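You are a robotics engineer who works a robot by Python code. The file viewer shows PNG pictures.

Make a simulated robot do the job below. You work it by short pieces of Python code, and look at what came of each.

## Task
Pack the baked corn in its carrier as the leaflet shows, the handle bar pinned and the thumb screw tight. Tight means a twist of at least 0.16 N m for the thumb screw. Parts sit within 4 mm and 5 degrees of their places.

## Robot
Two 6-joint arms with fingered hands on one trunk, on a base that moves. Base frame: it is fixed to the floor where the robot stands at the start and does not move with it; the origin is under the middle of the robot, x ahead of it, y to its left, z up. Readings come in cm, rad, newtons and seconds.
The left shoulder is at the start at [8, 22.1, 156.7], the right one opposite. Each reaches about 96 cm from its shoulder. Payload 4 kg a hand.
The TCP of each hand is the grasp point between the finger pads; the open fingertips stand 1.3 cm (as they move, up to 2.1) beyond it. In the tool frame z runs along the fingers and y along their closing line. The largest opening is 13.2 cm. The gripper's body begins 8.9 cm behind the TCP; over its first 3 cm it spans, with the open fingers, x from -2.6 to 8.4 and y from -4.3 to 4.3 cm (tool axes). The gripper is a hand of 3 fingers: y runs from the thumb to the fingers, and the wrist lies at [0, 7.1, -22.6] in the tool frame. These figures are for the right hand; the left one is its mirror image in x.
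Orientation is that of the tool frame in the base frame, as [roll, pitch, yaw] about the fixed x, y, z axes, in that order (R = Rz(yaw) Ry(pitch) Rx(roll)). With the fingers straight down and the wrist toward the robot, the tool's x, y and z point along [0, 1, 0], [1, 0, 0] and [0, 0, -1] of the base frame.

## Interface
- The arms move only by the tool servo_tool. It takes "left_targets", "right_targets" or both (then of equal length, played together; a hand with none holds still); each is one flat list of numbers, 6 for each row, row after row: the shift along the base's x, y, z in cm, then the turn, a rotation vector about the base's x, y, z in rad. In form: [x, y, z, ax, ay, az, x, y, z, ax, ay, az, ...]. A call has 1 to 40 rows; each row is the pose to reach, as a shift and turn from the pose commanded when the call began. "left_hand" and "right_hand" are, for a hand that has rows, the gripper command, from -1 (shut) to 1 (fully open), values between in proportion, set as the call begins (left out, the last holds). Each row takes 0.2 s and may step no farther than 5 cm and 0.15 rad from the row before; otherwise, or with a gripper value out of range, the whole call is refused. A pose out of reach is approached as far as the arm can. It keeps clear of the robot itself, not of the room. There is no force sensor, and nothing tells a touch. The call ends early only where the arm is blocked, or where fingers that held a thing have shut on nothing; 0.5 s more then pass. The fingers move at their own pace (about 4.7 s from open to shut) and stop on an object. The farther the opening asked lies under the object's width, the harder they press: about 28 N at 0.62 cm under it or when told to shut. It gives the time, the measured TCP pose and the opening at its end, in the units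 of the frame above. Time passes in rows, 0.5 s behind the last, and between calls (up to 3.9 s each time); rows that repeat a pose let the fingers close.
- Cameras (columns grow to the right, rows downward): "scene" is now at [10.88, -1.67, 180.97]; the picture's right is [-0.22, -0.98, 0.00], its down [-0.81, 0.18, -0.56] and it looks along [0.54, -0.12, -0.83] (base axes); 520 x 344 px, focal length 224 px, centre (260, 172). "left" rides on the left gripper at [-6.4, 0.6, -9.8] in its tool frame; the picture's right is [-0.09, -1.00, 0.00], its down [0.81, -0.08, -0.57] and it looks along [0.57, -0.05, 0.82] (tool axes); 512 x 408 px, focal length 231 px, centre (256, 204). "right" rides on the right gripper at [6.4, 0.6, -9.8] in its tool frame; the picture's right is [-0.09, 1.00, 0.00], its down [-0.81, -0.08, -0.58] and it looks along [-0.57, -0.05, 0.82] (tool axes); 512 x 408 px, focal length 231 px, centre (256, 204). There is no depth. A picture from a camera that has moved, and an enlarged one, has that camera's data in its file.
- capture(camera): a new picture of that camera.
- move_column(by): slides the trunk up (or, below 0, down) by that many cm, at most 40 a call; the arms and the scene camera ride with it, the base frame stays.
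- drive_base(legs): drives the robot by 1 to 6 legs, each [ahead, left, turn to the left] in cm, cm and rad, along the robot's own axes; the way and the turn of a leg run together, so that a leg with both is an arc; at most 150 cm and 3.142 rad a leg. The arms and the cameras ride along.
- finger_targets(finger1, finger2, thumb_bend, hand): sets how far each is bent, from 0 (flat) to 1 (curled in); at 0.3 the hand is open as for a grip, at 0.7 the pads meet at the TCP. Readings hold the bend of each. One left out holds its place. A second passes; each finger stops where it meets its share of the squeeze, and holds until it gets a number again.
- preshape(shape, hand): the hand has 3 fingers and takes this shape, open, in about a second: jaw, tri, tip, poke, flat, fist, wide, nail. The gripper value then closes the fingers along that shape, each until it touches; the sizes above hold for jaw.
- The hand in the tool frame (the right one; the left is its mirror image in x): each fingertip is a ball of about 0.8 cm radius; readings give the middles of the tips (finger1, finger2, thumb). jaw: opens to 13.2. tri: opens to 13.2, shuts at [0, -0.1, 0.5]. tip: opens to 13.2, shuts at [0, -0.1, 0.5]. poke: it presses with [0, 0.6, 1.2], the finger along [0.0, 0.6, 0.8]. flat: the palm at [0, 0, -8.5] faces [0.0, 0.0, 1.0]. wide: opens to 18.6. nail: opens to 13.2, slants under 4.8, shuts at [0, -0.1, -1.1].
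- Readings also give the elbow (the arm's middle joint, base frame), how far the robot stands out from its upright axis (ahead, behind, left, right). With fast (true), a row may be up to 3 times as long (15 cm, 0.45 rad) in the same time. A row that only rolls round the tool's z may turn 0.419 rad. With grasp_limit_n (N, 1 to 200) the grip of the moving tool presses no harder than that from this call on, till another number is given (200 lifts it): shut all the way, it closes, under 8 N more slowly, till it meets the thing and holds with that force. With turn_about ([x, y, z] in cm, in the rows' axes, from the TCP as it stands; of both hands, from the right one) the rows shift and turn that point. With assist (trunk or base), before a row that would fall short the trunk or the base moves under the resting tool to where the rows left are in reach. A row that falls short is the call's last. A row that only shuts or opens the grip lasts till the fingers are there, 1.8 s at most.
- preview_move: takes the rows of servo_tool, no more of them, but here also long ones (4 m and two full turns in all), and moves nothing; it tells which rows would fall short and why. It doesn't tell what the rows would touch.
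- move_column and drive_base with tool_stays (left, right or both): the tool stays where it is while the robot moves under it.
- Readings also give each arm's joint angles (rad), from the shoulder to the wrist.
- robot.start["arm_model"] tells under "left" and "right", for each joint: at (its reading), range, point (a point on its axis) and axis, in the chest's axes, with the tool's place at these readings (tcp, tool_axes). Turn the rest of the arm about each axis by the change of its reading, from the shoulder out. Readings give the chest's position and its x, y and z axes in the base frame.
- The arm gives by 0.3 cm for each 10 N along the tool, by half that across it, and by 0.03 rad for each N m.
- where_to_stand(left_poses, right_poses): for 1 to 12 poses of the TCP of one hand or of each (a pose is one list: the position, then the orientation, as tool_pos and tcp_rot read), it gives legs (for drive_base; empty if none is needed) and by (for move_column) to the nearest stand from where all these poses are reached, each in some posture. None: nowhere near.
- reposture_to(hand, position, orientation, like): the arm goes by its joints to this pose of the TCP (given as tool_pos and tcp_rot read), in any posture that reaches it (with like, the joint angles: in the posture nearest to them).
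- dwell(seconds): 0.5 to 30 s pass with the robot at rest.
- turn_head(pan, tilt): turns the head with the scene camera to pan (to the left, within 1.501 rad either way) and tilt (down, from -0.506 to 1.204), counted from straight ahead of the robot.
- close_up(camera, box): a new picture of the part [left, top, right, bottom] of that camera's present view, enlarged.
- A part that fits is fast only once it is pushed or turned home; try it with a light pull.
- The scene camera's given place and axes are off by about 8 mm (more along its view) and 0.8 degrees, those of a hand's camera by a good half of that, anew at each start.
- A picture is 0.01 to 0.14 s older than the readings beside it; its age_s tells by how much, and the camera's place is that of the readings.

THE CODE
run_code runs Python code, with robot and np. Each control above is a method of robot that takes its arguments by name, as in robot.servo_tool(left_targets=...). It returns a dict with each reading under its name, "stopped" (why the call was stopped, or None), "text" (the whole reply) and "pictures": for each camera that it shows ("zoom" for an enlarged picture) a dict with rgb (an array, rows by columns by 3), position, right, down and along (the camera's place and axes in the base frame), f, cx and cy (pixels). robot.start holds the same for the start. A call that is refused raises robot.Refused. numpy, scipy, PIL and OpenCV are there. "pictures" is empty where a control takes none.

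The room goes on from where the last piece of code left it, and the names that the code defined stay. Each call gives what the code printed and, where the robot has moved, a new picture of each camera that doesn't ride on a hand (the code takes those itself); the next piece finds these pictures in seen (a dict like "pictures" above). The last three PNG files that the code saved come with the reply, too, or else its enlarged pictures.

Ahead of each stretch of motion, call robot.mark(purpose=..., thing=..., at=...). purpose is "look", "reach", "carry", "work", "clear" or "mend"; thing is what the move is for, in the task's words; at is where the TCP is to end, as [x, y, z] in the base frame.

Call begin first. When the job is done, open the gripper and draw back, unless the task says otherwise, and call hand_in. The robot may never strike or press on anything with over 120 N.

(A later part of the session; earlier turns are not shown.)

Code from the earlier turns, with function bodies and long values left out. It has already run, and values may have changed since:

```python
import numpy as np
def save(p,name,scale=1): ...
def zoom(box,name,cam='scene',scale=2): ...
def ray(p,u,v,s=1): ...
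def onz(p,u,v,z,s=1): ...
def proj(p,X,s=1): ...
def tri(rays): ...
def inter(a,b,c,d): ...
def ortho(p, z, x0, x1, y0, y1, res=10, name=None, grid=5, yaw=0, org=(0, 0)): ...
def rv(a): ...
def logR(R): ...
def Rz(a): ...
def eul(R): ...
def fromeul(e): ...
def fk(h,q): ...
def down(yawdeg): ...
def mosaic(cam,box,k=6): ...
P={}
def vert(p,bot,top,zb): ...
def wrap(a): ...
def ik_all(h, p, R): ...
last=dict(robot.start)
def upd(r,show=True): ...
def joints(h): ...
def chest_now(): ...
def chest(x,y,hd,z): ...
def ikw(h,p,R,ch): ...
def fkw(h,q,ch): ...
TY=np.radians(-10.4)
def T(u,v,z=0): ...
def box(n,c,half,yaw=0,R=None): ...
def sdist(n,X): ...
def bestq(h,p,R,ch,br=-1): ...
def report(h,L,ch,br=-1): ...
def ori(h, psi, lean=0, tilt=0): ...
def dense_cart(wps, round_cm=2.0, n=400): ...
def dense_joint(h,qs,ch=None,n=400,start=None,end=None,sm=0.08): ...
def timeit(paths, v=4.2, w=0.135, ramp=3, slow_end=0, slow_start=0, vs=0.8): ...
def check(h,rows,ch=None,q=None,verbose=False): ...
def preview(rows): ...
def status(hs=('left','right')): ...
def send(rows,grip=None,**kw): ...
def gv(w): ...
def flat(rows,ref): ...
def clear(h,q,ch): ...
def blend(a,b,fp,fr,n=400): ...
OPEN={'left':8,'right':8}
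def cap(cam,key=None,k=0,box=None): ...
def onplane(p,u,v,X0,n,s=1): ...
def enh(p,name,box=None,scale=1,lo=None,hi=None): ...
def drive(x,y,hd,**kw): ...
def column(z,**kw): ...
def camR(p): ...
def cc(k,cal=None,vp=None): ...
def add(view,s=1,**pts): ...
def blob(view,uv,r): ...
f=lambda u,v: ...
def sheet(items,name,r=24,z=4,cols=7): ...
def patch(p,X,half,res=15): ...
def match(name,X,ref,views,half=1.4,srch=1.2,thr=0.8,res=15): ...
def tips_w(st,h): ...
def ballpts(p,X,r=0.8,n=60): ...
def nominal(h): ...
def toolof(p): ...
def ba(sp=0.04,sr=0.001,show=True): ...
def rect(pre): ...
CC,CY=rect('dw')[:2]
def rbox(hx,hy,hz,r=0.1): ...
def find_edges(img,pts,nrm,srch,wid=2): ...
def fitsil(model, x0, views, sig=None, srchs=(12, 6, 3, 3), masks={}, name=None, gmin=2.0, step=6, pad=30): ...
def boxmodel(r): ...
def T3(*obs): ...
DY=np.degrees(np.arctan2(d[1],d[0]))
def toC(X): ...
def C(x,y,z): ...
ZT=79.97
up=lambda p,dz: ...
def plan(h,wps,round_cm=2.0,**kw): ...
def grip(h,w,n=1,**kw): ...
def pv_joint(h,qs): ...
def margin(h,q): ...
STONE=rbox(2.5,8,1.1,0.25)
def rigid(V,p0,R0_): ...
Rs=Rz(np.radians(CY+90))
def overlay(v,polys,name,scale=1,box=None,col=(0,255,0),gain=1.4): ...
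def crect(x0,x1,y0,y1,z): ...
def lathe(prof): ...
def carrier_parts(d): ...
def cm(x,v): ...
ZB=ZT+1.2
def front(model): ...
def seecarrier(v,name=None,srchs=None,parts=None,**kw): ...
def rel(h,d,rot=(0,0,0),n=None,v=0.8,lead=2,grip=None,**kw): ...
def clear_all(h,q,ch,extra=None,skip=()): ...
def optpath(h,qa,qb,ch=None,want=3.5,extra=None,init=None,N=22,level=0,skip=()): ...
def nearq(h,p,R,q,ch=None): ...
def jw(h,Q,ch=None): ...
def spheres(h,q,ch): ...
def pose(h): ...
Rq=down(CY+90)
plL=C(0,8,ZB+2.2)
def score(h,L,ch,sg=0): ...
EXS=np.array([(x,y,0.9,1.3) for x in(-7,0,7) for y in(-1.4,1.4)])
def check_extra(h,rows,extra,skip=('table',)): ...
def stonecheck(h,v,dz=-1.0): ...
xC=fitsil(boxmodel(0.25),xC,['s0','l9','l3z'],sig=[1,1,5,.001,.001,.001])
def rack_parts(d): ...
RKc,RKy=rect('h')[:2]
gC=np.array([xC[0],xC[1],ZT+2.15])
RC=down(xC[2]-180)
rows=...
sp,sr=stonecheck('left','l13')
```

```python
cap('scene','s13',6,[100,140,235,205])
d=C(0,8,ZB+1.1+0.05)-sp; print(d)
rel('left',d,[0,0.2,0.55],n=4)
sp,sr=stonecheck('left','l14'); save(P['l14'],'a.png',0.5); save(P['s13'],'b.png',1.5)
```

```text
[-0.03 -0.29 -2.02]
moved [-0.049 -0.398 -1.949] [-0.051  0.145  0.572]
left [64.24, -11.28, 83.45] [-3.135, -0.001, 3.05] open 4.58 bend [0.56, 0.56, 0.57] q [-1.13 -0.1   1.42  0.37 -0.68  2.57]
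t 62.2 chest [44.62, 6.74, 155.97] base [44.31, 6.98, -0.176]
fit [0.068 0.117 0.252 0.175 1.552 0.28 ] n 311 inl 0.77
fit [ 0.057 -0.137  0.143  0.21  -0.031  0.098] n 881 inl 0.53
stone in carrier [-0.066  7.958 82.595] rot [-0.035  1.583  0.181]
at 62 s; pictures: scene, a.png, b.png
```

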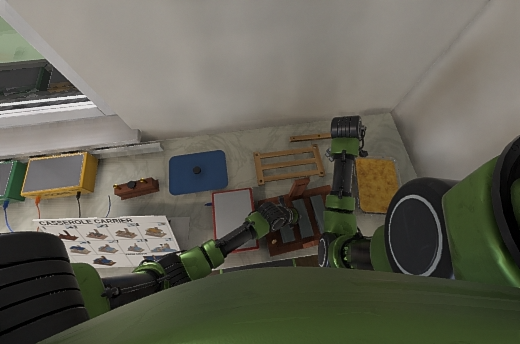

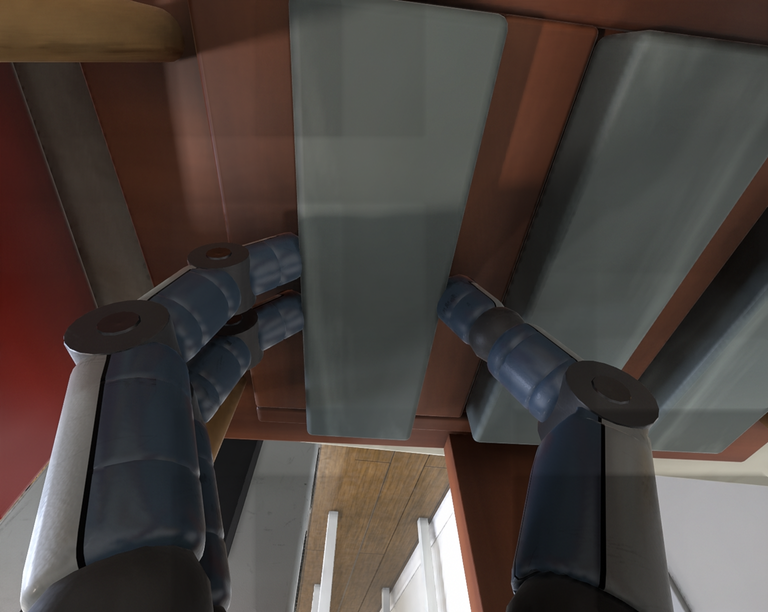

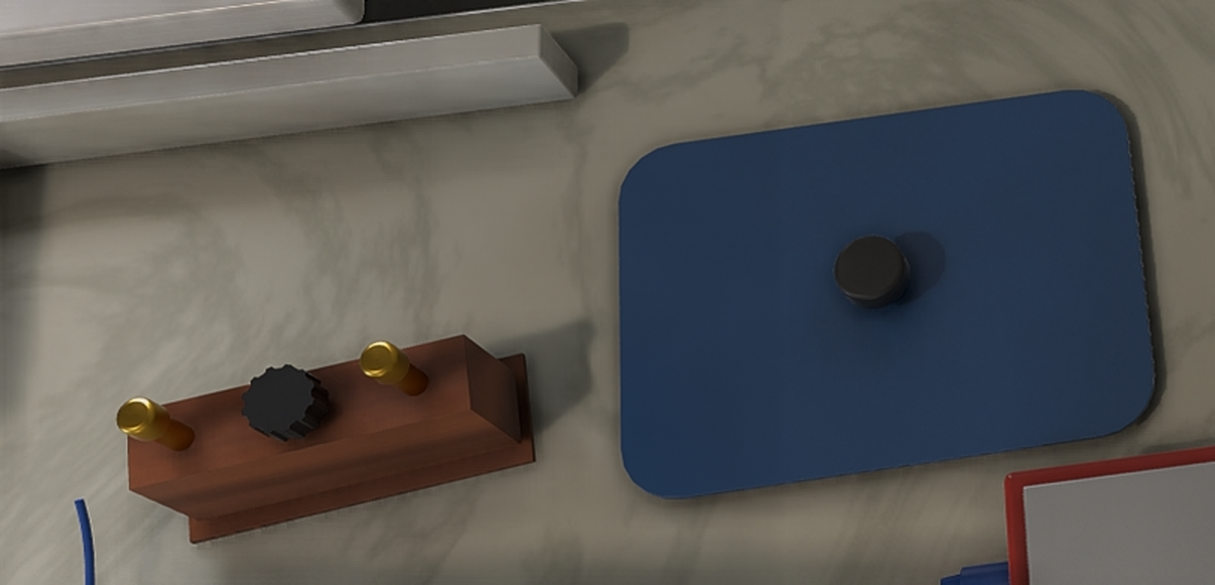

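```python
robot.mark(purpose='clear',thing='stone in the left pocket',at=up(plL,10).tolist())
grip('left',6.2)
def tabpose(side,theta,pt,at):
    o=np.array([side,0,0.]); th=np.radians(theta); z=-o*np.cos(th)-np.array([0,0,np.sin(th)]); y=-o*np.sin(th)+np.array([0,0,np.cos(th)])
    R=np.array([np.cross(y,z),y,z]).T; return np.array([side*at[0],0,at[1]])-R@np.array(pt),R
GL=tabpose(1,52,(0,-0.9,0.4),(14.1,3.55)); GR=tabpose(-1,16,(0,0,0.45),(14.5,4.65))
def comp(A,B): return A[0]+A[1]@B[0],A[1]@B[1]
def inv(A): return -A[1].T@A[0],A[1].T
D0=(np.array([66.35,-56.13,ZT]),Rz(np.radians(DY))); D1=(C(0,0,ZB+3.2),Rz(np.radians(CY+90)))
def upP(A,dz): return up(A[0],dz),A[1]
def base_ok(x,y,hd):
    R=Rz(np.radians(hd)); c=np.array([x,y,0]); u=max((Rz(-TY)@(c+R@[-2,s*14.5,0]))[0] for s in(-1,1))
    l=np.abs(R.T@(T(54,-60)-c))[:2]-[19,16]; return u<48 and np.linalg.norm(np.maximum(l,0))>10+3.5+4
res=[]
for u in (30,33,36,39,42):
  for v in range(-30,-5,3):
    for hd in (-70,-60,-50,-40,-30,-20):
      for z in (132,136,140,144,148,152):
        x,y,_=T(u,v)
        if not base_ok(x,y,hd): continue
        ch=chest(x,y,hd,z); a=score('left',[comp(D0,GL),comp((D0[0]+D0[1][:,0]*3.5,D0[1]),GL)],ch,-1)
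        if a<0: continue
        b=score('right',[comp(D0,GR),comp((D0[0]-D0[1][:,0]*3.5,D0[1]),GR)],ch)
        res.append((min(a,b),a,b,u,v,hd,z))
res.sort(reverse=True); print(*res[:12],sep='\n')
for r in res[:3]:
    ch=chest(*T(r[3],r[4])[:2],r[5],r[6]); print(ch[0]); report('left',[('pick',*comp(D0,GL))],ch); report('right',[('pick',*comp(D0,GR))],ch)
res=[]
for u in (24,28,32,36,40):
  for v in range(-30,5,4):
    for hd in (-50,-40,-30,-20,-10,0):
        x,y,_=T(u,v)
        if not base_ok(x,y,hd): continue
        ch=chest(x,y,hd,157); a=score('left',[comp(D1,GL),comp(upP(D1,17.5),GL)],ch); b=score('right',[comp(D1,GR),comp(upP(D1,17.5),GR)],ch)
        res.append((min(a,b),a,b,u,v,hd))
res.sort(reverse=True); print(*res[:12],sep='\n')
```

```text
left [64.29, -11.1, 83.4] [-3.135, -0.001, 3.052] open 6.09 bend [0.52, 0.51, 0.5] q [-1.13 -0.09  1.41  0.37 -0.68  2.57]
t 63.4 chest [44.6, 6.76, 155.97] base [44.31, 6.98, -0.176]
[[-1.25, 3.92, 0.57], [1.14, 3.9, 0.49], [0.0, -4.01, 0.31]]
(0.43, 0.43, 0.52, 36, -15, -60, 140)
(0.42, 0.42, 0.59, 36, -12, -70, 140)
(0.4, 0.4, 0.64, 36, -15, -70, 144)
(0.4, 0.4, 0.56, 36, -18, -60, 144)
(0.4, 0.4, 0.52, 36, -18, -60, 140)
(0.39, 0.39, 0.64, 33, -12, -70, 140)
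(0.39, 0.39, 0.61, 36, -9, -70, 140)
(0.39, 0.39, 0.53, 33, -9, -70, 136)
(0.39, 0.39, 0.41, 36, -12, -60, 136)
(0.38, 0.45, 0.38, 39, -18, -50, 140)
(0.38, 0.38, 0.58, 36, -15, -70, 140)
(0.38, 0.38, 0.51, 36, -6, -70, 136)
[ 32.701 -21.252 140.   ]
  left pick (array([ 0.05,  0.54,  1.05, -0.02, -1.55, -2.54]), np.float64(0.45), (-0.0, 'tip-dish'))
  right pick (array([-0.81, -0.54,  1.98, -0.11, -0.86,  0.2 ]), np.float64(0.58), (-0.9, 'tip-dish'))
[ 33.242 -18.302 140.   ]
  left pick (array([ 0.23,  0.49,  1.13, -0.02, -1.58, -2.53]), np.float64(0.42), (-0.0, 'tip-dish'))
  right pick (array([-0.74, -0.43,  1.92,  0.07, -0.9 , -0.12]), np.float64(0.65), (-0.9, 'tip-dish'))
[ 32.701 -21.252 144.   ]
  left pick (array([ 0.26,  0.43,  1.1 , -0.02, -1.5 , -2.57]), np.float64(0.43), (-0.0, 'tip-dish'))
  right pick (array([-0.88, -0.42,  1.79, -0.04, -0.78,  0.06]), np.float64(0.73), (-0.9, 'tip-dish'))
(0.11, 0.11, 0.35, 32, -22, -30)
(0.11, 0.11, 0.35, 32, -22, -40)
(0.11, 0.11, 0.31, 24, -30, 0)
(0.1, 0.1, 0.44, 24, -30, -10)
(0.1, 0.1, 0.42, 36, -26, -10)
(0.1, 0.1, 0.35, 32, -22, -20)
(0.1, 0.1, 0.3, 28, -18, -30)
(0.1, 0.1, 0.29, 24, -26, 0)
(0.1, 0.1, 0.26, 40, -26, 0)
(0.1, 0.1, 0.26, 36, -22, -10)
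(0.1, 0.1, 0.19, 28, -18, -40)
(0.1, 0.1, 0.18, 28, -22, -40)
at 63 s; pictures: scene
```

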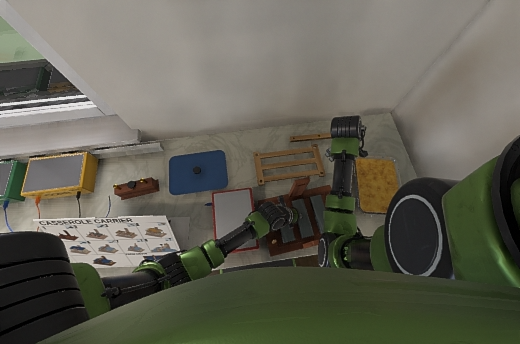

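```python
ST3=(34.5,-23,-14,146); ch3=chest(*ST3)
gK=np.array([RKc[0],RKc[1],ZT+1.32]); RK=down(RKy-180); plK=C(0,0,ZB+2.2+1.32); RKp=down(CY-180)
o=OPEN['right']; OPEN['right']=3.6
report('right',[('pick',gK,RK),('up',up(gK,22),RK),('over',up(plK,19),RKp),('pl',plK,RKp)],ch3); OPEN['right']=o
qL=np.array([0.25,0.15,2.1,0.55,-1.55,2.1]); print(fkw('left',qL,ch3)[0],fkw('left',qL,chest_now())[0])
qa=nearq('left',C(0,8.5,94),Rq,joints('left'))
rows=plan('left',jw('left',np.linspace(qa,qL,30)),round_cm=3); preview(rows)
for t in np.linspace(0,1,5): print(clear('left',qL,chest(45+(34.5-45)*t,7-30*t,-10-4*t,156)))
print(clear('left',qL,ch3))
```

```text
right pick (array([-0.74,  0.43,  0.97, -0.54, -0.89, -2.23]), np.float64(0.77), (-0.3, 'fore-postB'))
  right up (array([-0.74,  0.45,  1.58, -0.42, -1.46, -2.55]), np.float64(0.46), (11.0, 'finger-postB'))
  right over (array([-1.2 ,  0.03,  2.19, -0.61, -1.78, -2.35]), np.float64(0.23), (7.2, 'tip-postB'))
  right pl (array([-1.2 , -0.1 ,  1.75, -0.62, -1.31, -2.02]), np.float64(0.67), (1.2, 'fore-postF'))
[ 96.842  -7.946 107.843] [105.7    26.166 117.767]
left 20 rows; margin(j,row) (0.37, 5, 2) clear (2.2, 'finger-postB', 4) maxstep 0.14 sing 0.72 q_end [ 0.25  0.15  2.1   0.55 -1.55  2.1 ]
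every row is in reach
left fingertips at the last pose, as now bent (base frame): [[104.9, 30.1, 117.3], [103.0, 28.9, 116.5], [107.8, 22.7, 117.9]]
(8.7, 'upper-leaflet')
(11.8, 'upper-leaflet')
(13.5, 'tip-backwall')
(14.2, 'cam-backwall')
(14.9, 'cam-backwall')
(7.5, 'upper-postF')
at 63 s; pictures: scene
```

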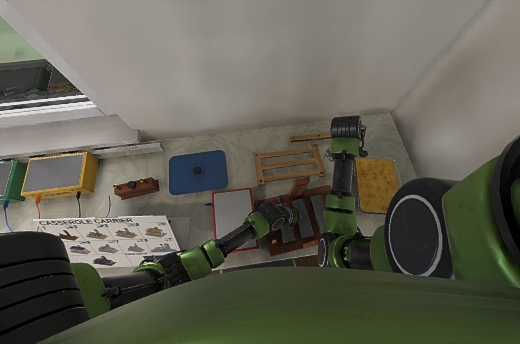

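```python
ST3=(35.5,-23,-14,149); ch3=chest(*ST3); off=-3.0
gK=np.array([RKc[0],RKc[1],ZT+1.32])+Rz(np.radians(RKy))@[0,off,0]; plK=C(0,off,ZB+2.2+1.32)
o=OPEN['right']; OPEN['right']=3.6
report('right',[('pick',gK,RK),('up',up(gK,22),RK),('over',up(plK,19),RKp),('pl',plK,RKp)],ch3); OPEN['right']=o
qL=np.array([0.6,0.1,2.1,0.55,-1.5,2.2]); print(fkw('left',qL,ch3)[0],fkw('left',qL,chest_now())[0],clear('left',qL,ch3))
qa=nearq('left',C(0,10,94),Rq,joints('left'))
rows=plan('left',[(C(0,8,88),Rq)]+jw('left',np.linspace(qa,qL,30)),round_cm=2.5); preview(rows)
for t in np.linspace(0,1,5):
    c=chest(45+(35.5-45)*t,7-30*t,-10-4*t,156); print(clear('left',qL,c)); report('right',[('stay',*pose('right'))],c)
```

```text
right pick (array([-0.7 ,  0.36,  0.97, -0.55, -0.82, -2.23]), np.float64(0.77), (1.1, 'fore-postB'))
  right up (array([-0.7 ,  0.36,  1.64, -0.4 , -1.41, -2.56]), np.float64(0.44), (11.0, 'finger-postB'))
  right over (array([-1.18, -0.1 ,  2.22, -0.59, -1.7 , -2.31]), np.float64(0.31), (7.2, 'tip-postB'))
  right pl (array([-1.18, -0.18,  1.74, -0.63, -1.23, -1.98]), np.float64(0.69), (1.4, 'wrist-postF'))
[ 94.951   8.179 108.657] [101.686  42.05  115.598] (10.9, 'upper-postF')
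left 23 rows; margin(j,row) (0.38, 1, 12) clear (3.5, 'finger-postB', 4) maxstep 0.16 sing 0.72 q_end [ 0.6   0.1   2.1   0.55 -1.5   2.2 ]
every row is in reach
left fingertips at the last pose, as now bent (base frame): [[99.2, 45.2, 114.9], [98.0, 43.3, 114.3], [105.0, 39.8, 115.8]]
(10.2, 'upper-leaflet')
  right stay (array([ 0.28, -0.11,  1.94, -0.52, -1.36, -2.29]), np.float64(0.31), (10.7, 'upper-postF'))
(10.3, 'fore-leaflet')
  right stay (array([ 0.03, -0.11,  1.94, -0.62, -1.48, -2.09]), np.float64(0.31), (10.9, 'finger-postB'))
(13.1, 'fore-leaflet')
  right stay (array([-0.22, -0.06,  1.89, -0.68, -1.61, -1.91]), np.float64(0.39), (10.9, 'finger-postB'))
(18.0, 'finger-backwall')
  right stay (array([-0.43,  0.03,  1.78, -0.71, -1.73, -1.76]), np.float64(0.28), (10.9, 'finger-postB'))
(15.9, 'upper-postF')
  right stay (array([-0.6 ,  0.16,  1.63, -0.72, -1.8 , -1.63]), np.float64(0.2), (10.9, 'finger-postB'))
at 63 s; pictures: scene
```

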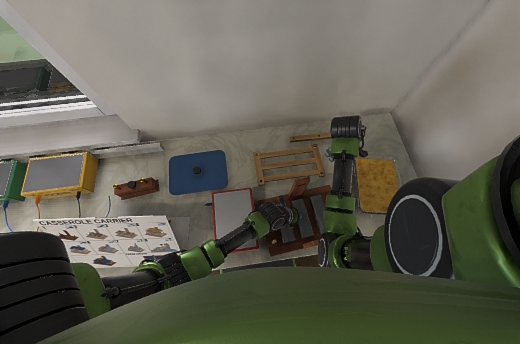

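```python
robot.mark(purpose='clear',thing='stone in the left pocket',at=rows['left'][-1][0].tolist())
send(rows)
cap('left','l15',6,[60,30,360,330]); cap('scene','s15',6,[240,170,360,270])
robot.mark(purpose='reach',thing='rack',at=gK.tolist())
drive(*ST3[:3],tool_stays='right')
save(cap('scene','s16',6,[170,125,290,250]),'a.png',1.3); save(P['l15'],'b.png',0.5)
```

```text
left err [-0.066 -0.145 -0.041] [-0.099  0.406  0.168]
left [101.5, 41.86, 115.54] [-3.008, 0.265, -2.13] open 6.15 bend [0.52, 0.51, 0.51] q [ 0.6   0.09  2.12  0.55 -1.51  2.21]
t 69.1 chest [44.71, 6.85, 155.95] base [44.31, 6.98, -0.176]
left [94.88, 8.09, 115.47] [-3.008, 0.264, -2.201] open 6.15 bend [0.52, 0.51, 0.51] q [ 0.6   0.09  2.12  0.55 -1.51  2.21]
right [80.67, -37.65, 100.95] [-3.139, 0.002, -2.899] open 6.18 bend [0.51, 0.51, 0.51] q [-0.61  0.16  1.64 -0.72 -1.82 -1.63]
t 75.8 chest [35.61, -22.78, 155.97] base [35.69, -22.93, -0.245]
at 76 s; pictures: scene, a.png, b.png
```

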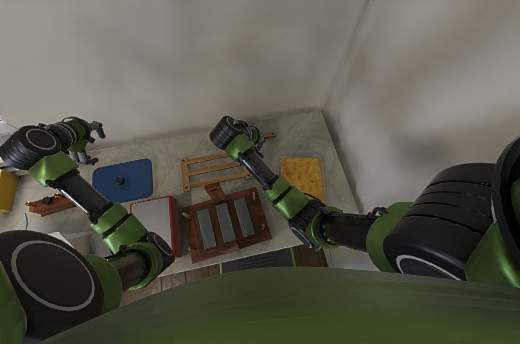

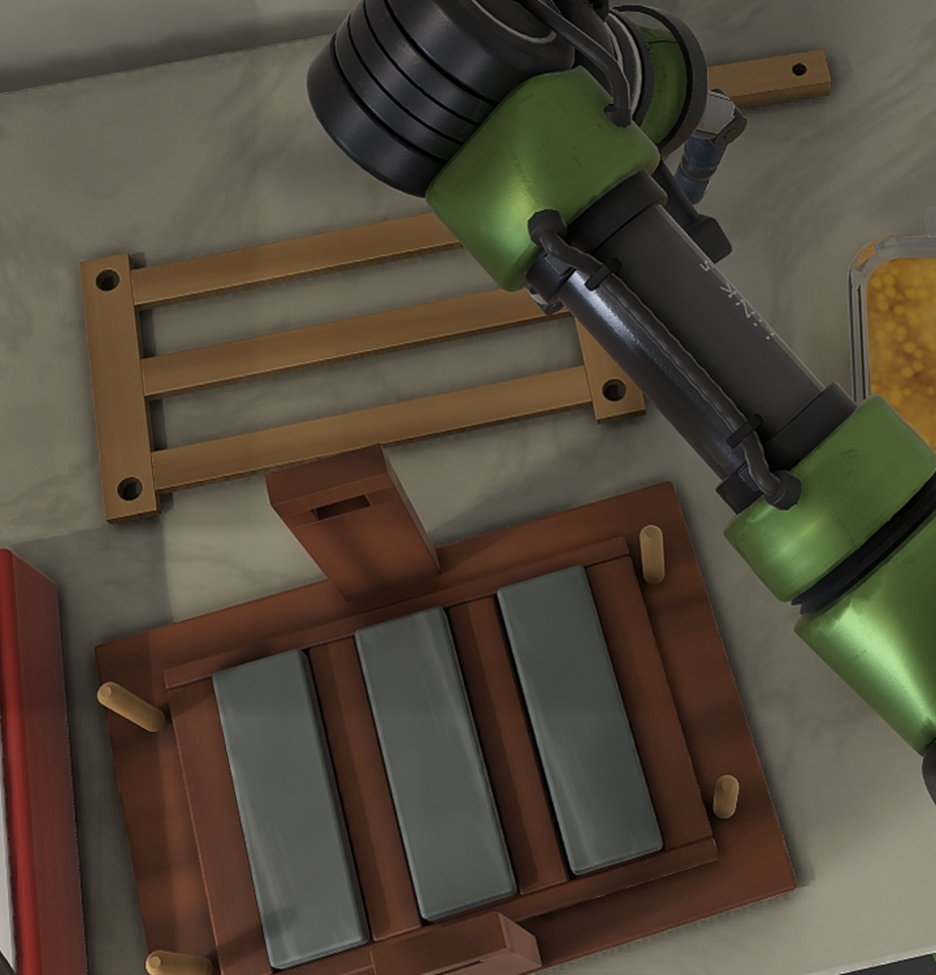

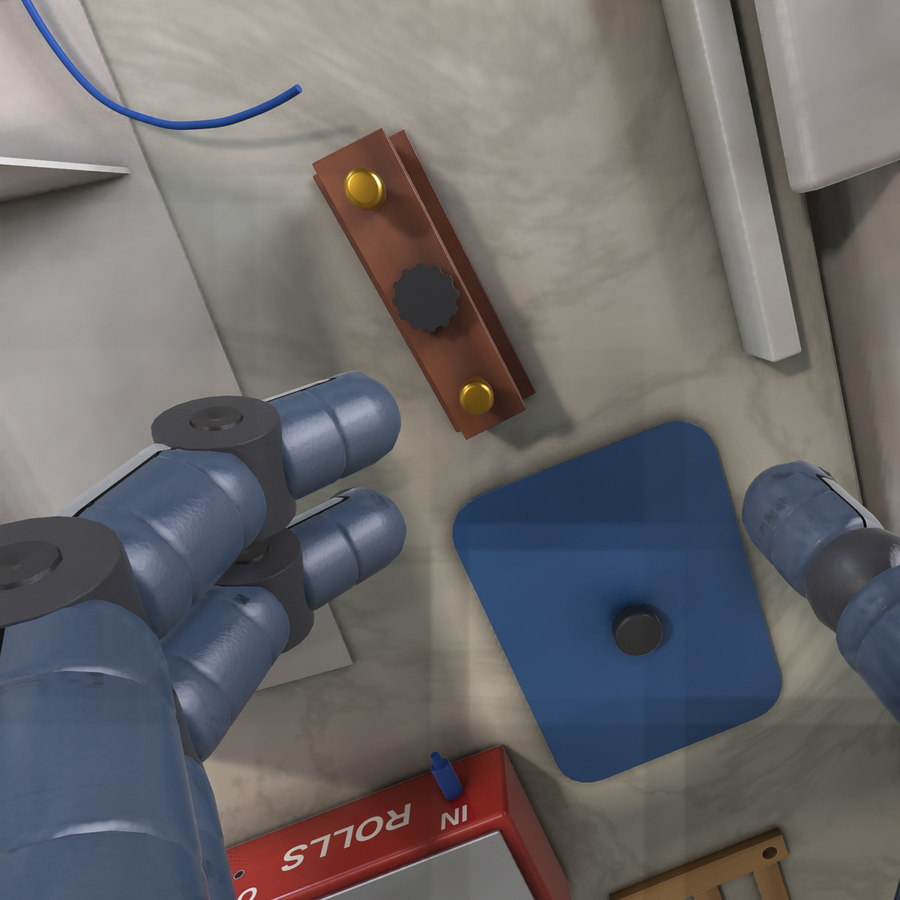

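```python
c_=seecarrier('s16')
for y in(-8,0,8):
    x=fitsil(rigid(STONE,C(0,y,ZB+1.1),Rs),np.zeros(6),['s15','s16'],sig=[1,1,1,3,3,3],srchs=(6,3,3))
print(clear('right',joints('right'),ch3))
column(149); OPEN['right']=4.0
rows=plan('right',[(up(gK,7),RK),(up(gK,1.5),RK)],round_cm=2.5)
send(rows,grip={'right':gv(4.0)})
RACK=rack_parts([8.3,1.42,1.0,1.2,0,1.0,6.0])
save(cap('right','r17',3),'a.png',0.6); save(cap('left','l17',4,[130,250,400,408]),'b.png')
x=fitsil(front(rigid(RACK,np.array([RKc[0],RKc[1],ZT]),Rz(np.radians(RKy)))),np.zeros(6),['r17'],sig=[1,1,.3,.2,.2,1],srchs=(14,7,4,3),name='c.png')
print(gK+x[:3]-toolof(P['r17'])[0])
```

```text
fit [-0.009 -0.028  0.119  0.018 -0.038  0.049] n 705 inl 0.69
fit [ 0.002 -0.145 -0.171  0.415 -4.176 -0.039] n 184 inl 0.87
fit [-0.014 -0.062  0.182 -0.563  0.263  0.143] n 201 inl 1.00
fit [-0.09  -0.036  0.205  0.556 -0.219 -0.012] n 203 inl 1.00
(8.8, 'tip-dwBR')
left [94.82, 8.07, 108.65] [-3.008, 0.264, -2.201] open 6.15 bend [0.52, 0.51, 0.51] q [ 0.6   0.09  2.12  0.55 -1.51  2.21]
right [80.65, -37.54, 94.05] [-3.139, 0.002, -2.899] open 6.18 bend [0.51, 0.51, 0.51] q [-0.61  0.16  1.65 -0.72 -1.82 -1.63]
t 77.2 chest [35.65, -22.77, 148.98] base [35.7, -22.92, -0.245]
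right 12 rows; margin(j,row) (0.22, 4, 0) clear (2.0, 'fore-postB', 11) maxstep 0.12 sing 0.87 q_end [-0.69  0.34  1.06 -0.52 -0.87 -2.28]
right err [-0.115 -0.079 -0.182] [0.104 0.079 0.014]
right [88.86, -26.03, 82.62] [3.14, 0.002, -1.75] open 4.04 bend [0.58, 0.58, 0.58] q [-0.7   0.33  1.08 -0.52 -0.88 -2.28]
t 80.1 chest [35.63, -22.75, 149.0] base [35.7, -22.93, -0.245]
fit [-0.151 -0.095 -0.073  0.125  0.027 -0.024] n 1063 inl 0.70
[-0.025 -0.026 -1.379]
at 80 s; pictures: scene, a.png, b.png, c.png
```

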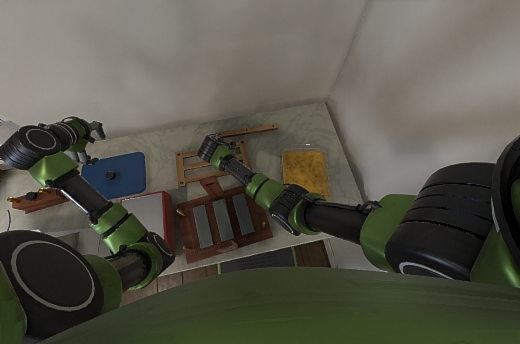

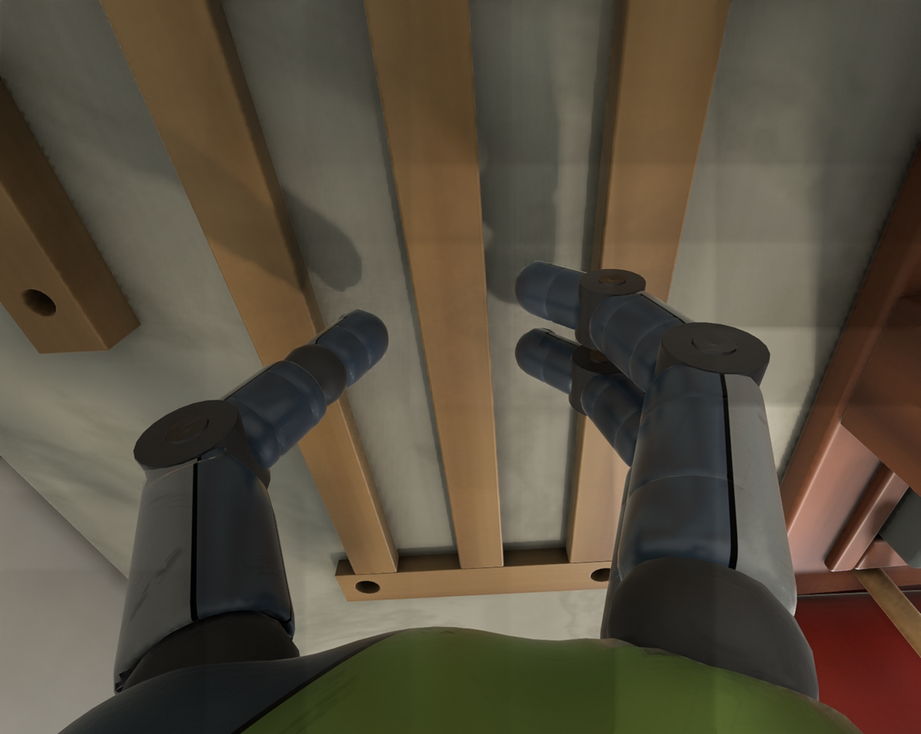

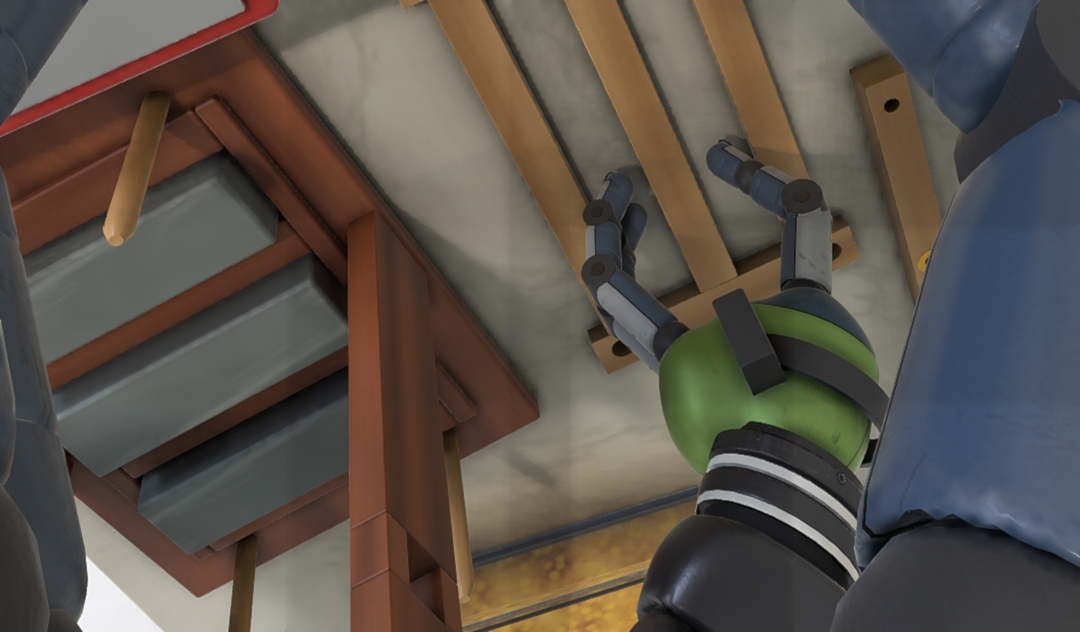

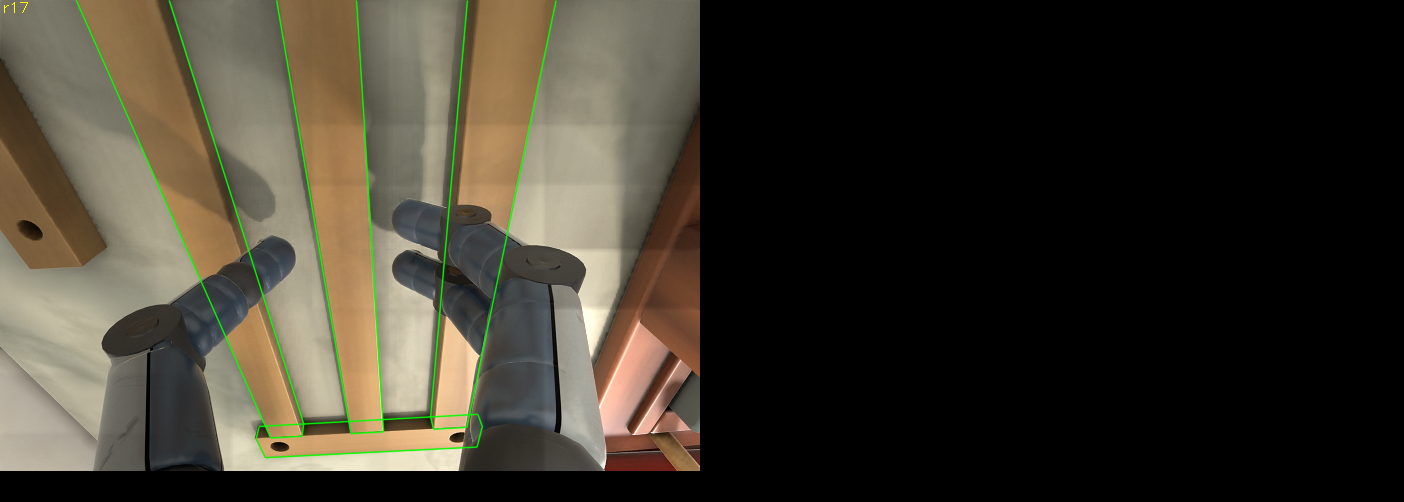

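```python
x=fitsil(rigid(STONE,C(0,8,ZB+1.1),Rs),np.zeros(6),['s15','s16','l17'],sig=[1,1,1,3,3,3],srchs=(6,3,3))
x=fitsil(rigid(STONE,C(0,-8,ZB+1.1),Rs),np.zeros(6),['s7','s16','l17'],sig=[1,1,1,3,3,3],srchs=(6,3,3))
rel('right',[0,0,-1.48],RK[:,0]*-4,n=3,grip=3.4)
grip('right',0)
save(cap('right','r18',3),'a.png',0.6); save(cap('left','l18',6,[255,265,345,335]),'b.png',1.5)
```

```text
fit [-0.093 -0.023  0.108 -0.377 -0.244  0.049] n 305 inl 0.96
fit [-0.044 -0.134  0.228  1.518 -0.056  0.003] n 298 inl 0.98
moved [ 0.103 -0.001 -1.078] [ 0.703  3.544 -0.115]
right [88.96, -26.08, 81.52] [3.076, 0.002, -1.754] open 3.24 bend [0.6, 0.6, 0.6] q [-0.68  0.39  0.97 -0.46 -0.87 -2.31]
t 81.4 chest [35.57, -22.63, 148.97] base [35.69, -22.93, -0.245]
right [89.22, -26.04, 81.45] [3.074, 0.004, -1.751] open 2.06 bend [0.65, 0.65, 0.64] q [-0.68  0.39  0.96 -0.46 -0.86 -2.31]
t 82.7 chest [35.69, -22.69, 149.1] base [35.7, -22.92, -0.245]
[[1.13, 1.73, 0.51], [-1.12, 1.69, 0.53], [0.02, -1.66, 0.31]]
at 83 s; pictures: scene, a.png, b.png
```

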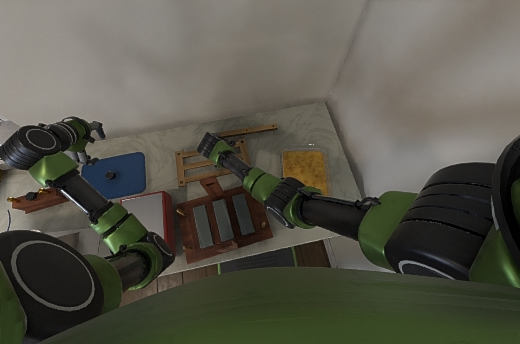

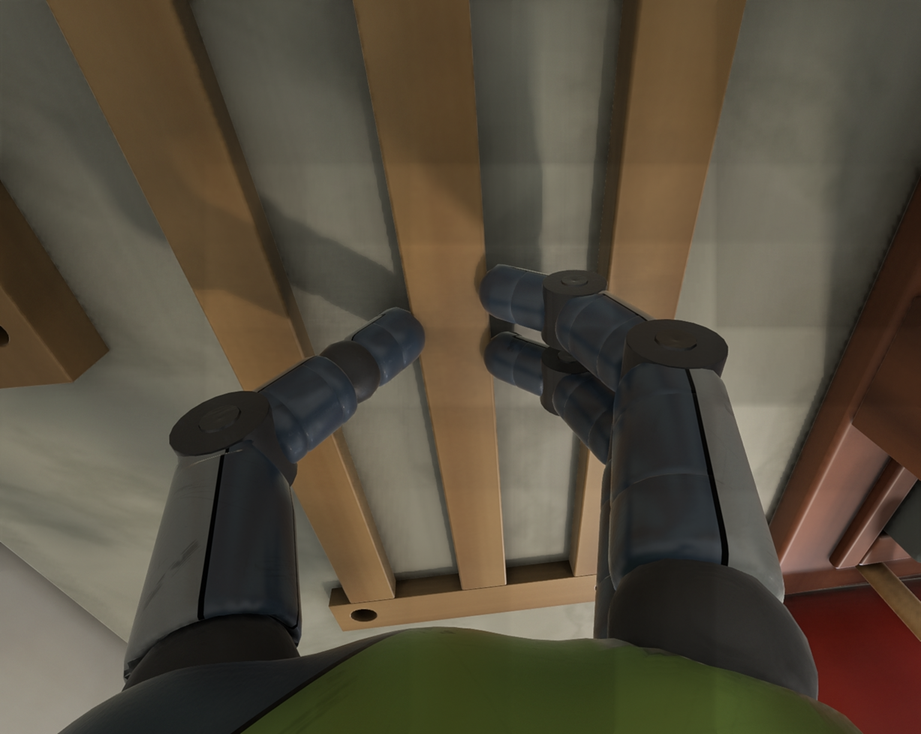

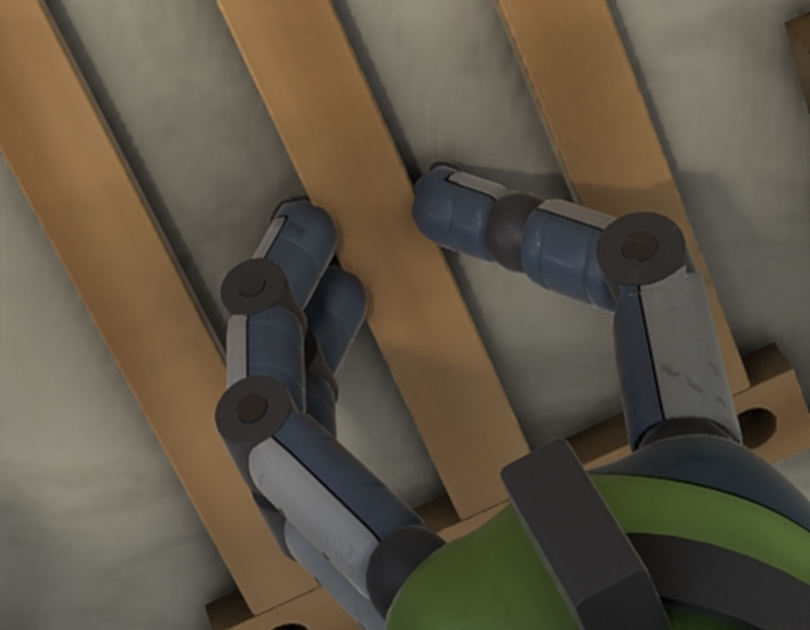

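```python
robot.mark(purpose='carry',thing='rack onto the four dowels',at=plK.tolist())
def seen_in_hand(h,v,parts,guess,k=3,name=None,srchs=(20,10,5,3),sig=(1,1,1,4,4,4),**kw):
    if v not in P: cap(h,v,k)
    Tt=toolof(P[v]); W=comp(Tt,guess)
    x=fitsil(front(rigid(parts,*W)),np.zeros(6),[v],sig=sig,srchs=srchs,name=name,**kw)
    W=(W[0]+x[:3],rv(np.radians(x[3:]))@W[1]); return comp(inv(Tt),W),W
HK=comp(inv(toolof(P['r18'])),(np.array([RKc[0],RKc[1],ZT]),Rz(np.radians(RKy))))
HK,W=seen_in_hand('right','r18',RACK,HK); print(HK[0])
rel('right',[0,0,3],n=4)
HK,W=seen_in_hand('right','r19',RACK,HK); print(HK[0],W[0],np.degrees(eul(W[1])),last['right_fingertips'])
save(P['r19'],'a.png',0.6); save(cap('left','l19',6,[255,275,345,345]),'b.png',1.5)
```

```text
fit [ 0.238 -0.027  0.066  0.282 -0.063  0.182] n 987 inl 0.67
[-2.873 -0.028  1.537]
moved [-0.332 -0.047  2.621] [-0.218  0.307 -0.057]
right [88.89, -26.01, 84.18] [3.069, -0.001, -1.754] open 1.76 bend [0.67, 0.67, 0.66] q [-0.68  0.36  1.09 -0.43 -0.96 -2.37]
t 84.4 chest [35.7, -22.68, 149.1] base [35.7, -22.93, -0.245]
fit [ 0.291  1.798 -0.589 -0.899 -0.509 -0.37 ] n 939 inl 0.71
[-4.694 -0.033  2.129] [ 89.688 -21.348  81.947] [ -0.756  -0.433 -10.472] [[1.24, 1.36, 0.42], [-1.18, 1.37, 0.48], [0.08, -1.09, 0.1]]
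at 84 s; pictures: scene, a.png, b.png
```

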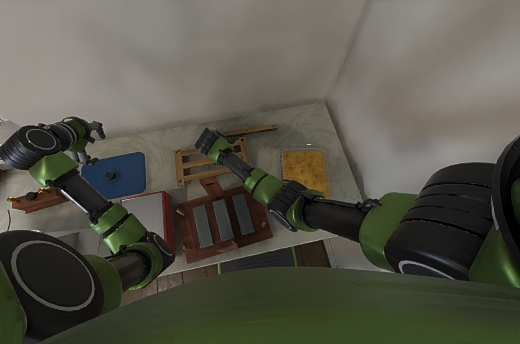

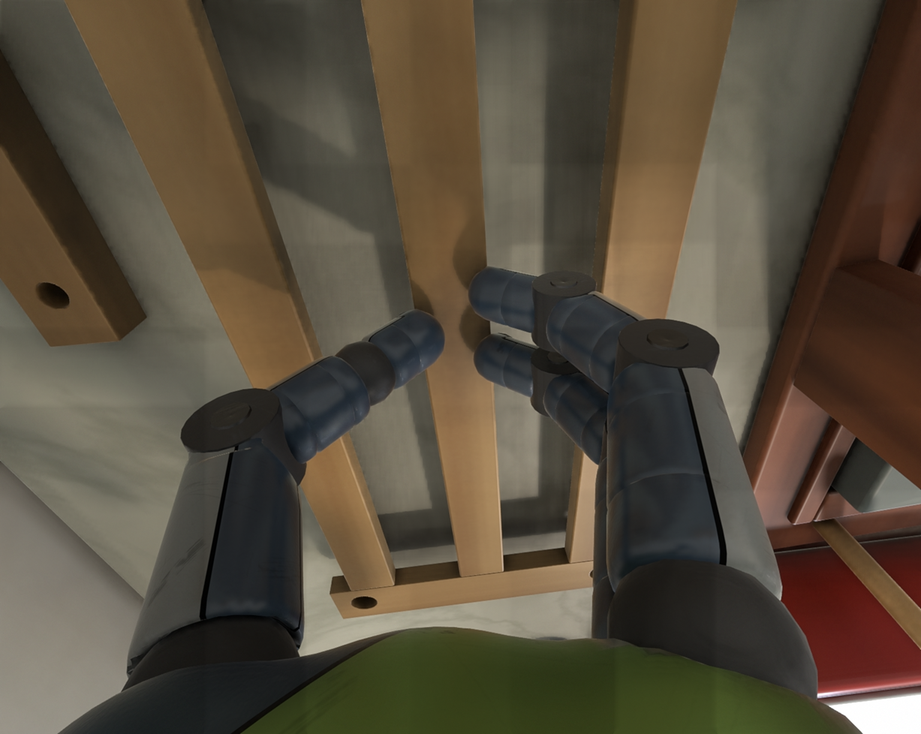

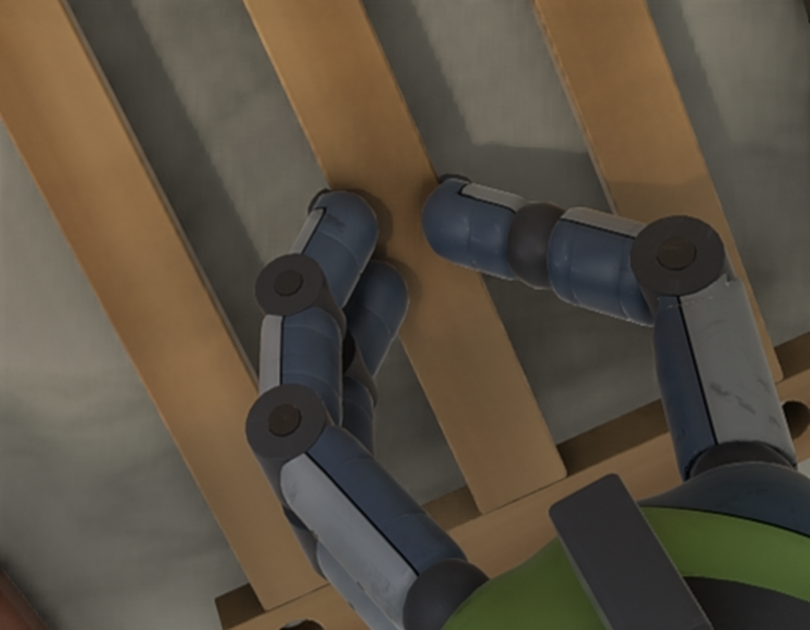

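```python
robot.mark(purpose='mend',thing='rack: grip anew with the nails',at=gK.tolist())
rel('right',[0,0,-2.0],n=3)
grip('right',3.6)
rel('right',[0,0,1.8],RK[:,0]*4,n=2)
r=upd(robot.preshape(shape='nail',hand='right')); print(last['right_fingertips'])
grip('right',3.6,n=2)
save(cap('right','r20',3),'a.png',0.6); save(cap('left','l20',6,[255,265,345,345]),'b.png',1.5)
W0=(np.array([RKc[0],RKc[1],ZT]),Rz(np.radians(RKy)))
HK,W=seen_in_hand('right','r20',RACK,comp(inv(toolof(P['r20'])),W0),sig=(.5,.5,.2,.3,.3,1)); print(HK[0],W[0],np.degrees(eul(W[1])))
```

```text
moved [ 0.014 -0.073 -1.839] [-0.022  0.075  0.027]
right [88.91, -26.08, 82.35] [3.069, -0.001, -1.754] open 1.75 bend [0.67, 0.67, 0.66] q [-0.68  0.38  1.01 -0.44 -0.9  -2.34]
t 85.5 chest [35.7, -22.68, 149.1] base [35.7, -22.93, -0.245]
right [88.9, -26.07, 82.36] [3.069, 0.001, -1.754] open 3.65 bend [0.59, 0.59, 0.59] q [-0.68  0.37  1.01 -0.44 -0.9  -2.33]
t 86.6 chest [35.68, -22.67, 149.1] base [35.69, -22.93, -0.245]
[[1.24, 2.63, 0.47], [-1.21, 2.61, 0.48], [-0.03, -2.78, 0.46]]
moved [ 0.035 -0.128  1.807] [-0.737 -4.101  0.017]
right [88.93, -26.19, 84.11] [-3.141, 0.002, -1.751] open 3.6 bend [0.59, 0.59, 0.59] q [-0.69  0.32  1.13 -0.5  -0.92 -2.31]
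t 87.6 chest [35.65, -22.68, 149.1] base [35.69, -22.93, -0.245]
[[1.16, 7.19, 0.57], [-1.18, 7.26, 0.53], [0.02, -7.42, 0.55]]
right [88.93, -26.21, 84.1] [-3.141, 0.002, -1.751] open 3.66 bend [0.63, 0.63, 0.48] q [-0.69  0.32  1.14 -0.5  -0.92 -2.31]
t 90.6 chest [35.67, -22.68, 149.1] base [35.7, -22.93, -0.245]
[[1.25, 2.57, -1.14], [-1.14, 2.62, -1.09], [-0.02, -2.62, -1.18]]
fit [-0.082 -0.281  0.028  0.119 -0.003  0.003] n 1008 inl 0.76
[-2.943  0.116  4.087] [ 89.421 -23.271  79.998] [  0.117   0.018 -10.34 ]
at 91 s; pictures: scene, a.png, b.png
```

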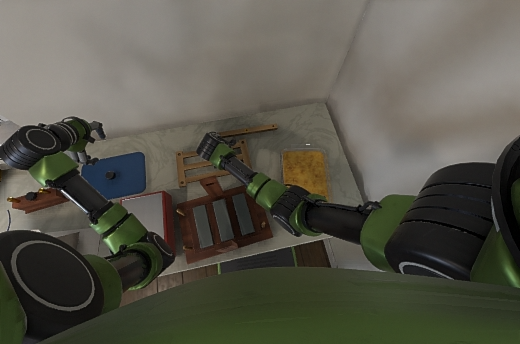

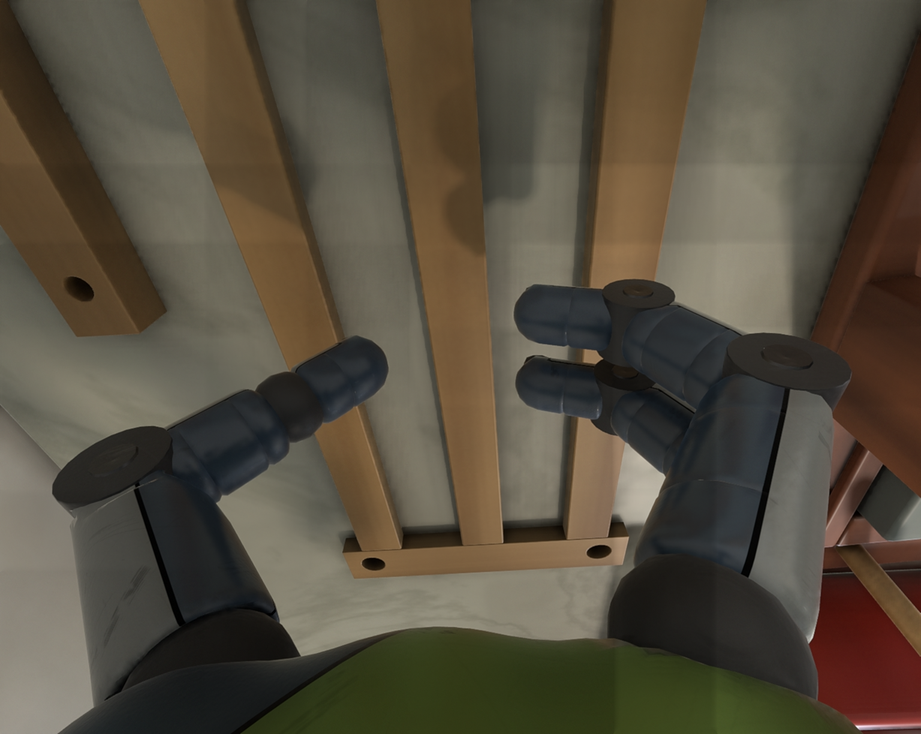

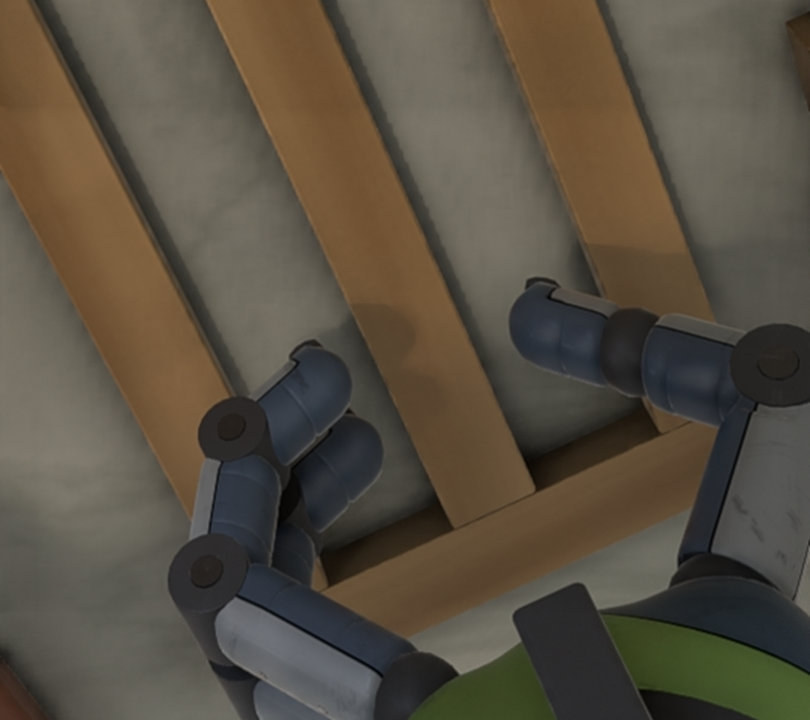

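```python
def fingergeo(v,pts,s):
    p,R=toolof(P[v])
    for n,uv,x in pts: print(n,R.T@(onplane(cc(v),*uv,p+R[:,0]*x,R[:,0],s)-p))
fingergeo('r20',(('k1',(787,356),2.25),('k2',(638,291),2.1),('tk1',(110,460),1.1),('tk2',(289,406),0)),0.6)
fingergeo('r17',(('k1',(713,344),2.25),('k2',(612,279),2.1),('tk1',(185,429),1.1),('tk2',(316,374),0)),0.6)
fingergeo('r19',(('k1',(667,338),2.25),('k2',(563,282),2.1),('tk1',(230,415),1.1),('tk2',(365,371),0)),0.6)
rel('right',[-0.1,0,-4.35],n=5,grip=3.3)
print(pose('right')[0][2]-ZT)
grip('right',0,grasp_limit_n=15)
save(cap('right','r21',3),'a.png',0.6); save(cap('left','l21',6,[255,255,345,335]),'b.png',1.5)
HK,W=seen_in_hand('right','r21',RACK,comp(inv(toolof(P['r21'])),W),sig=(.3,.3,.3,1,1,1)); print(HK[0],W[0],np.degrees(eul(W[1])))
```

```text
k1 [ 2.25   5.885 -5.157]
k2 [ 2.1    4.582 -2.009]
tk1 [ 1.1   -6.422 -5.3  ]
tk2 [-0.    -4.166 -2.644]
k1 [ 2.25   4.95  -4.637]
k2 [ 2.1    4.221 -1.231]
tk1 [ 1.1   -5.342 -4.545]
tk2 [-0.    -3.853 -1.274]
k1 [ 2.25   4.281 -4.325]
k2 [ 2.1    3.039 -1.156]
tk1 [ 1.1   -4.545 -4.196]
tk2 [-0.    -2.429 -1.316]
moved [-0.141  0.112 -4.182] [ 0.057  0.218 -0.025]
right [88.84, -26.12, 79.9] [3.138, 0.003, -1.753] open 3.27 bend [0.64, 0.65, 0.48] q [-0.69  0.36  0.94 -0.56 -0.79 -2.22]
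t 92.1 chest [35.64, -22.71, 149.03] base [35.7, -22.93, -0.245]
-0.0609375015408915
right [88.79, -26.21, 79.64] [3.141, 0.001, -1.752] open 2.12 bend [0.7, 0.7, 0.48] q [-0.7   0.36  0.94 -0.56 -0.78 -2.21]
t 93.5 chest [35.67, -22.73, 148.96] base [35.7, -22.93, -0.245]
[[1.2, 1.78, -1.26], [-1.17, 1.79, -1.08], [0.02, -1.77, -1.26]]
fit [-0.083 -0.028 -0.066 -0.016 -0.02  -0.02 ] n 988 inl 0.70
[-2.961  0.021 -0.235] [ 89.338 -23.299  79.932] [  0.105  -0.005 -10.36 ]
at 93 s; pictures: scene, a.png, b.png
```

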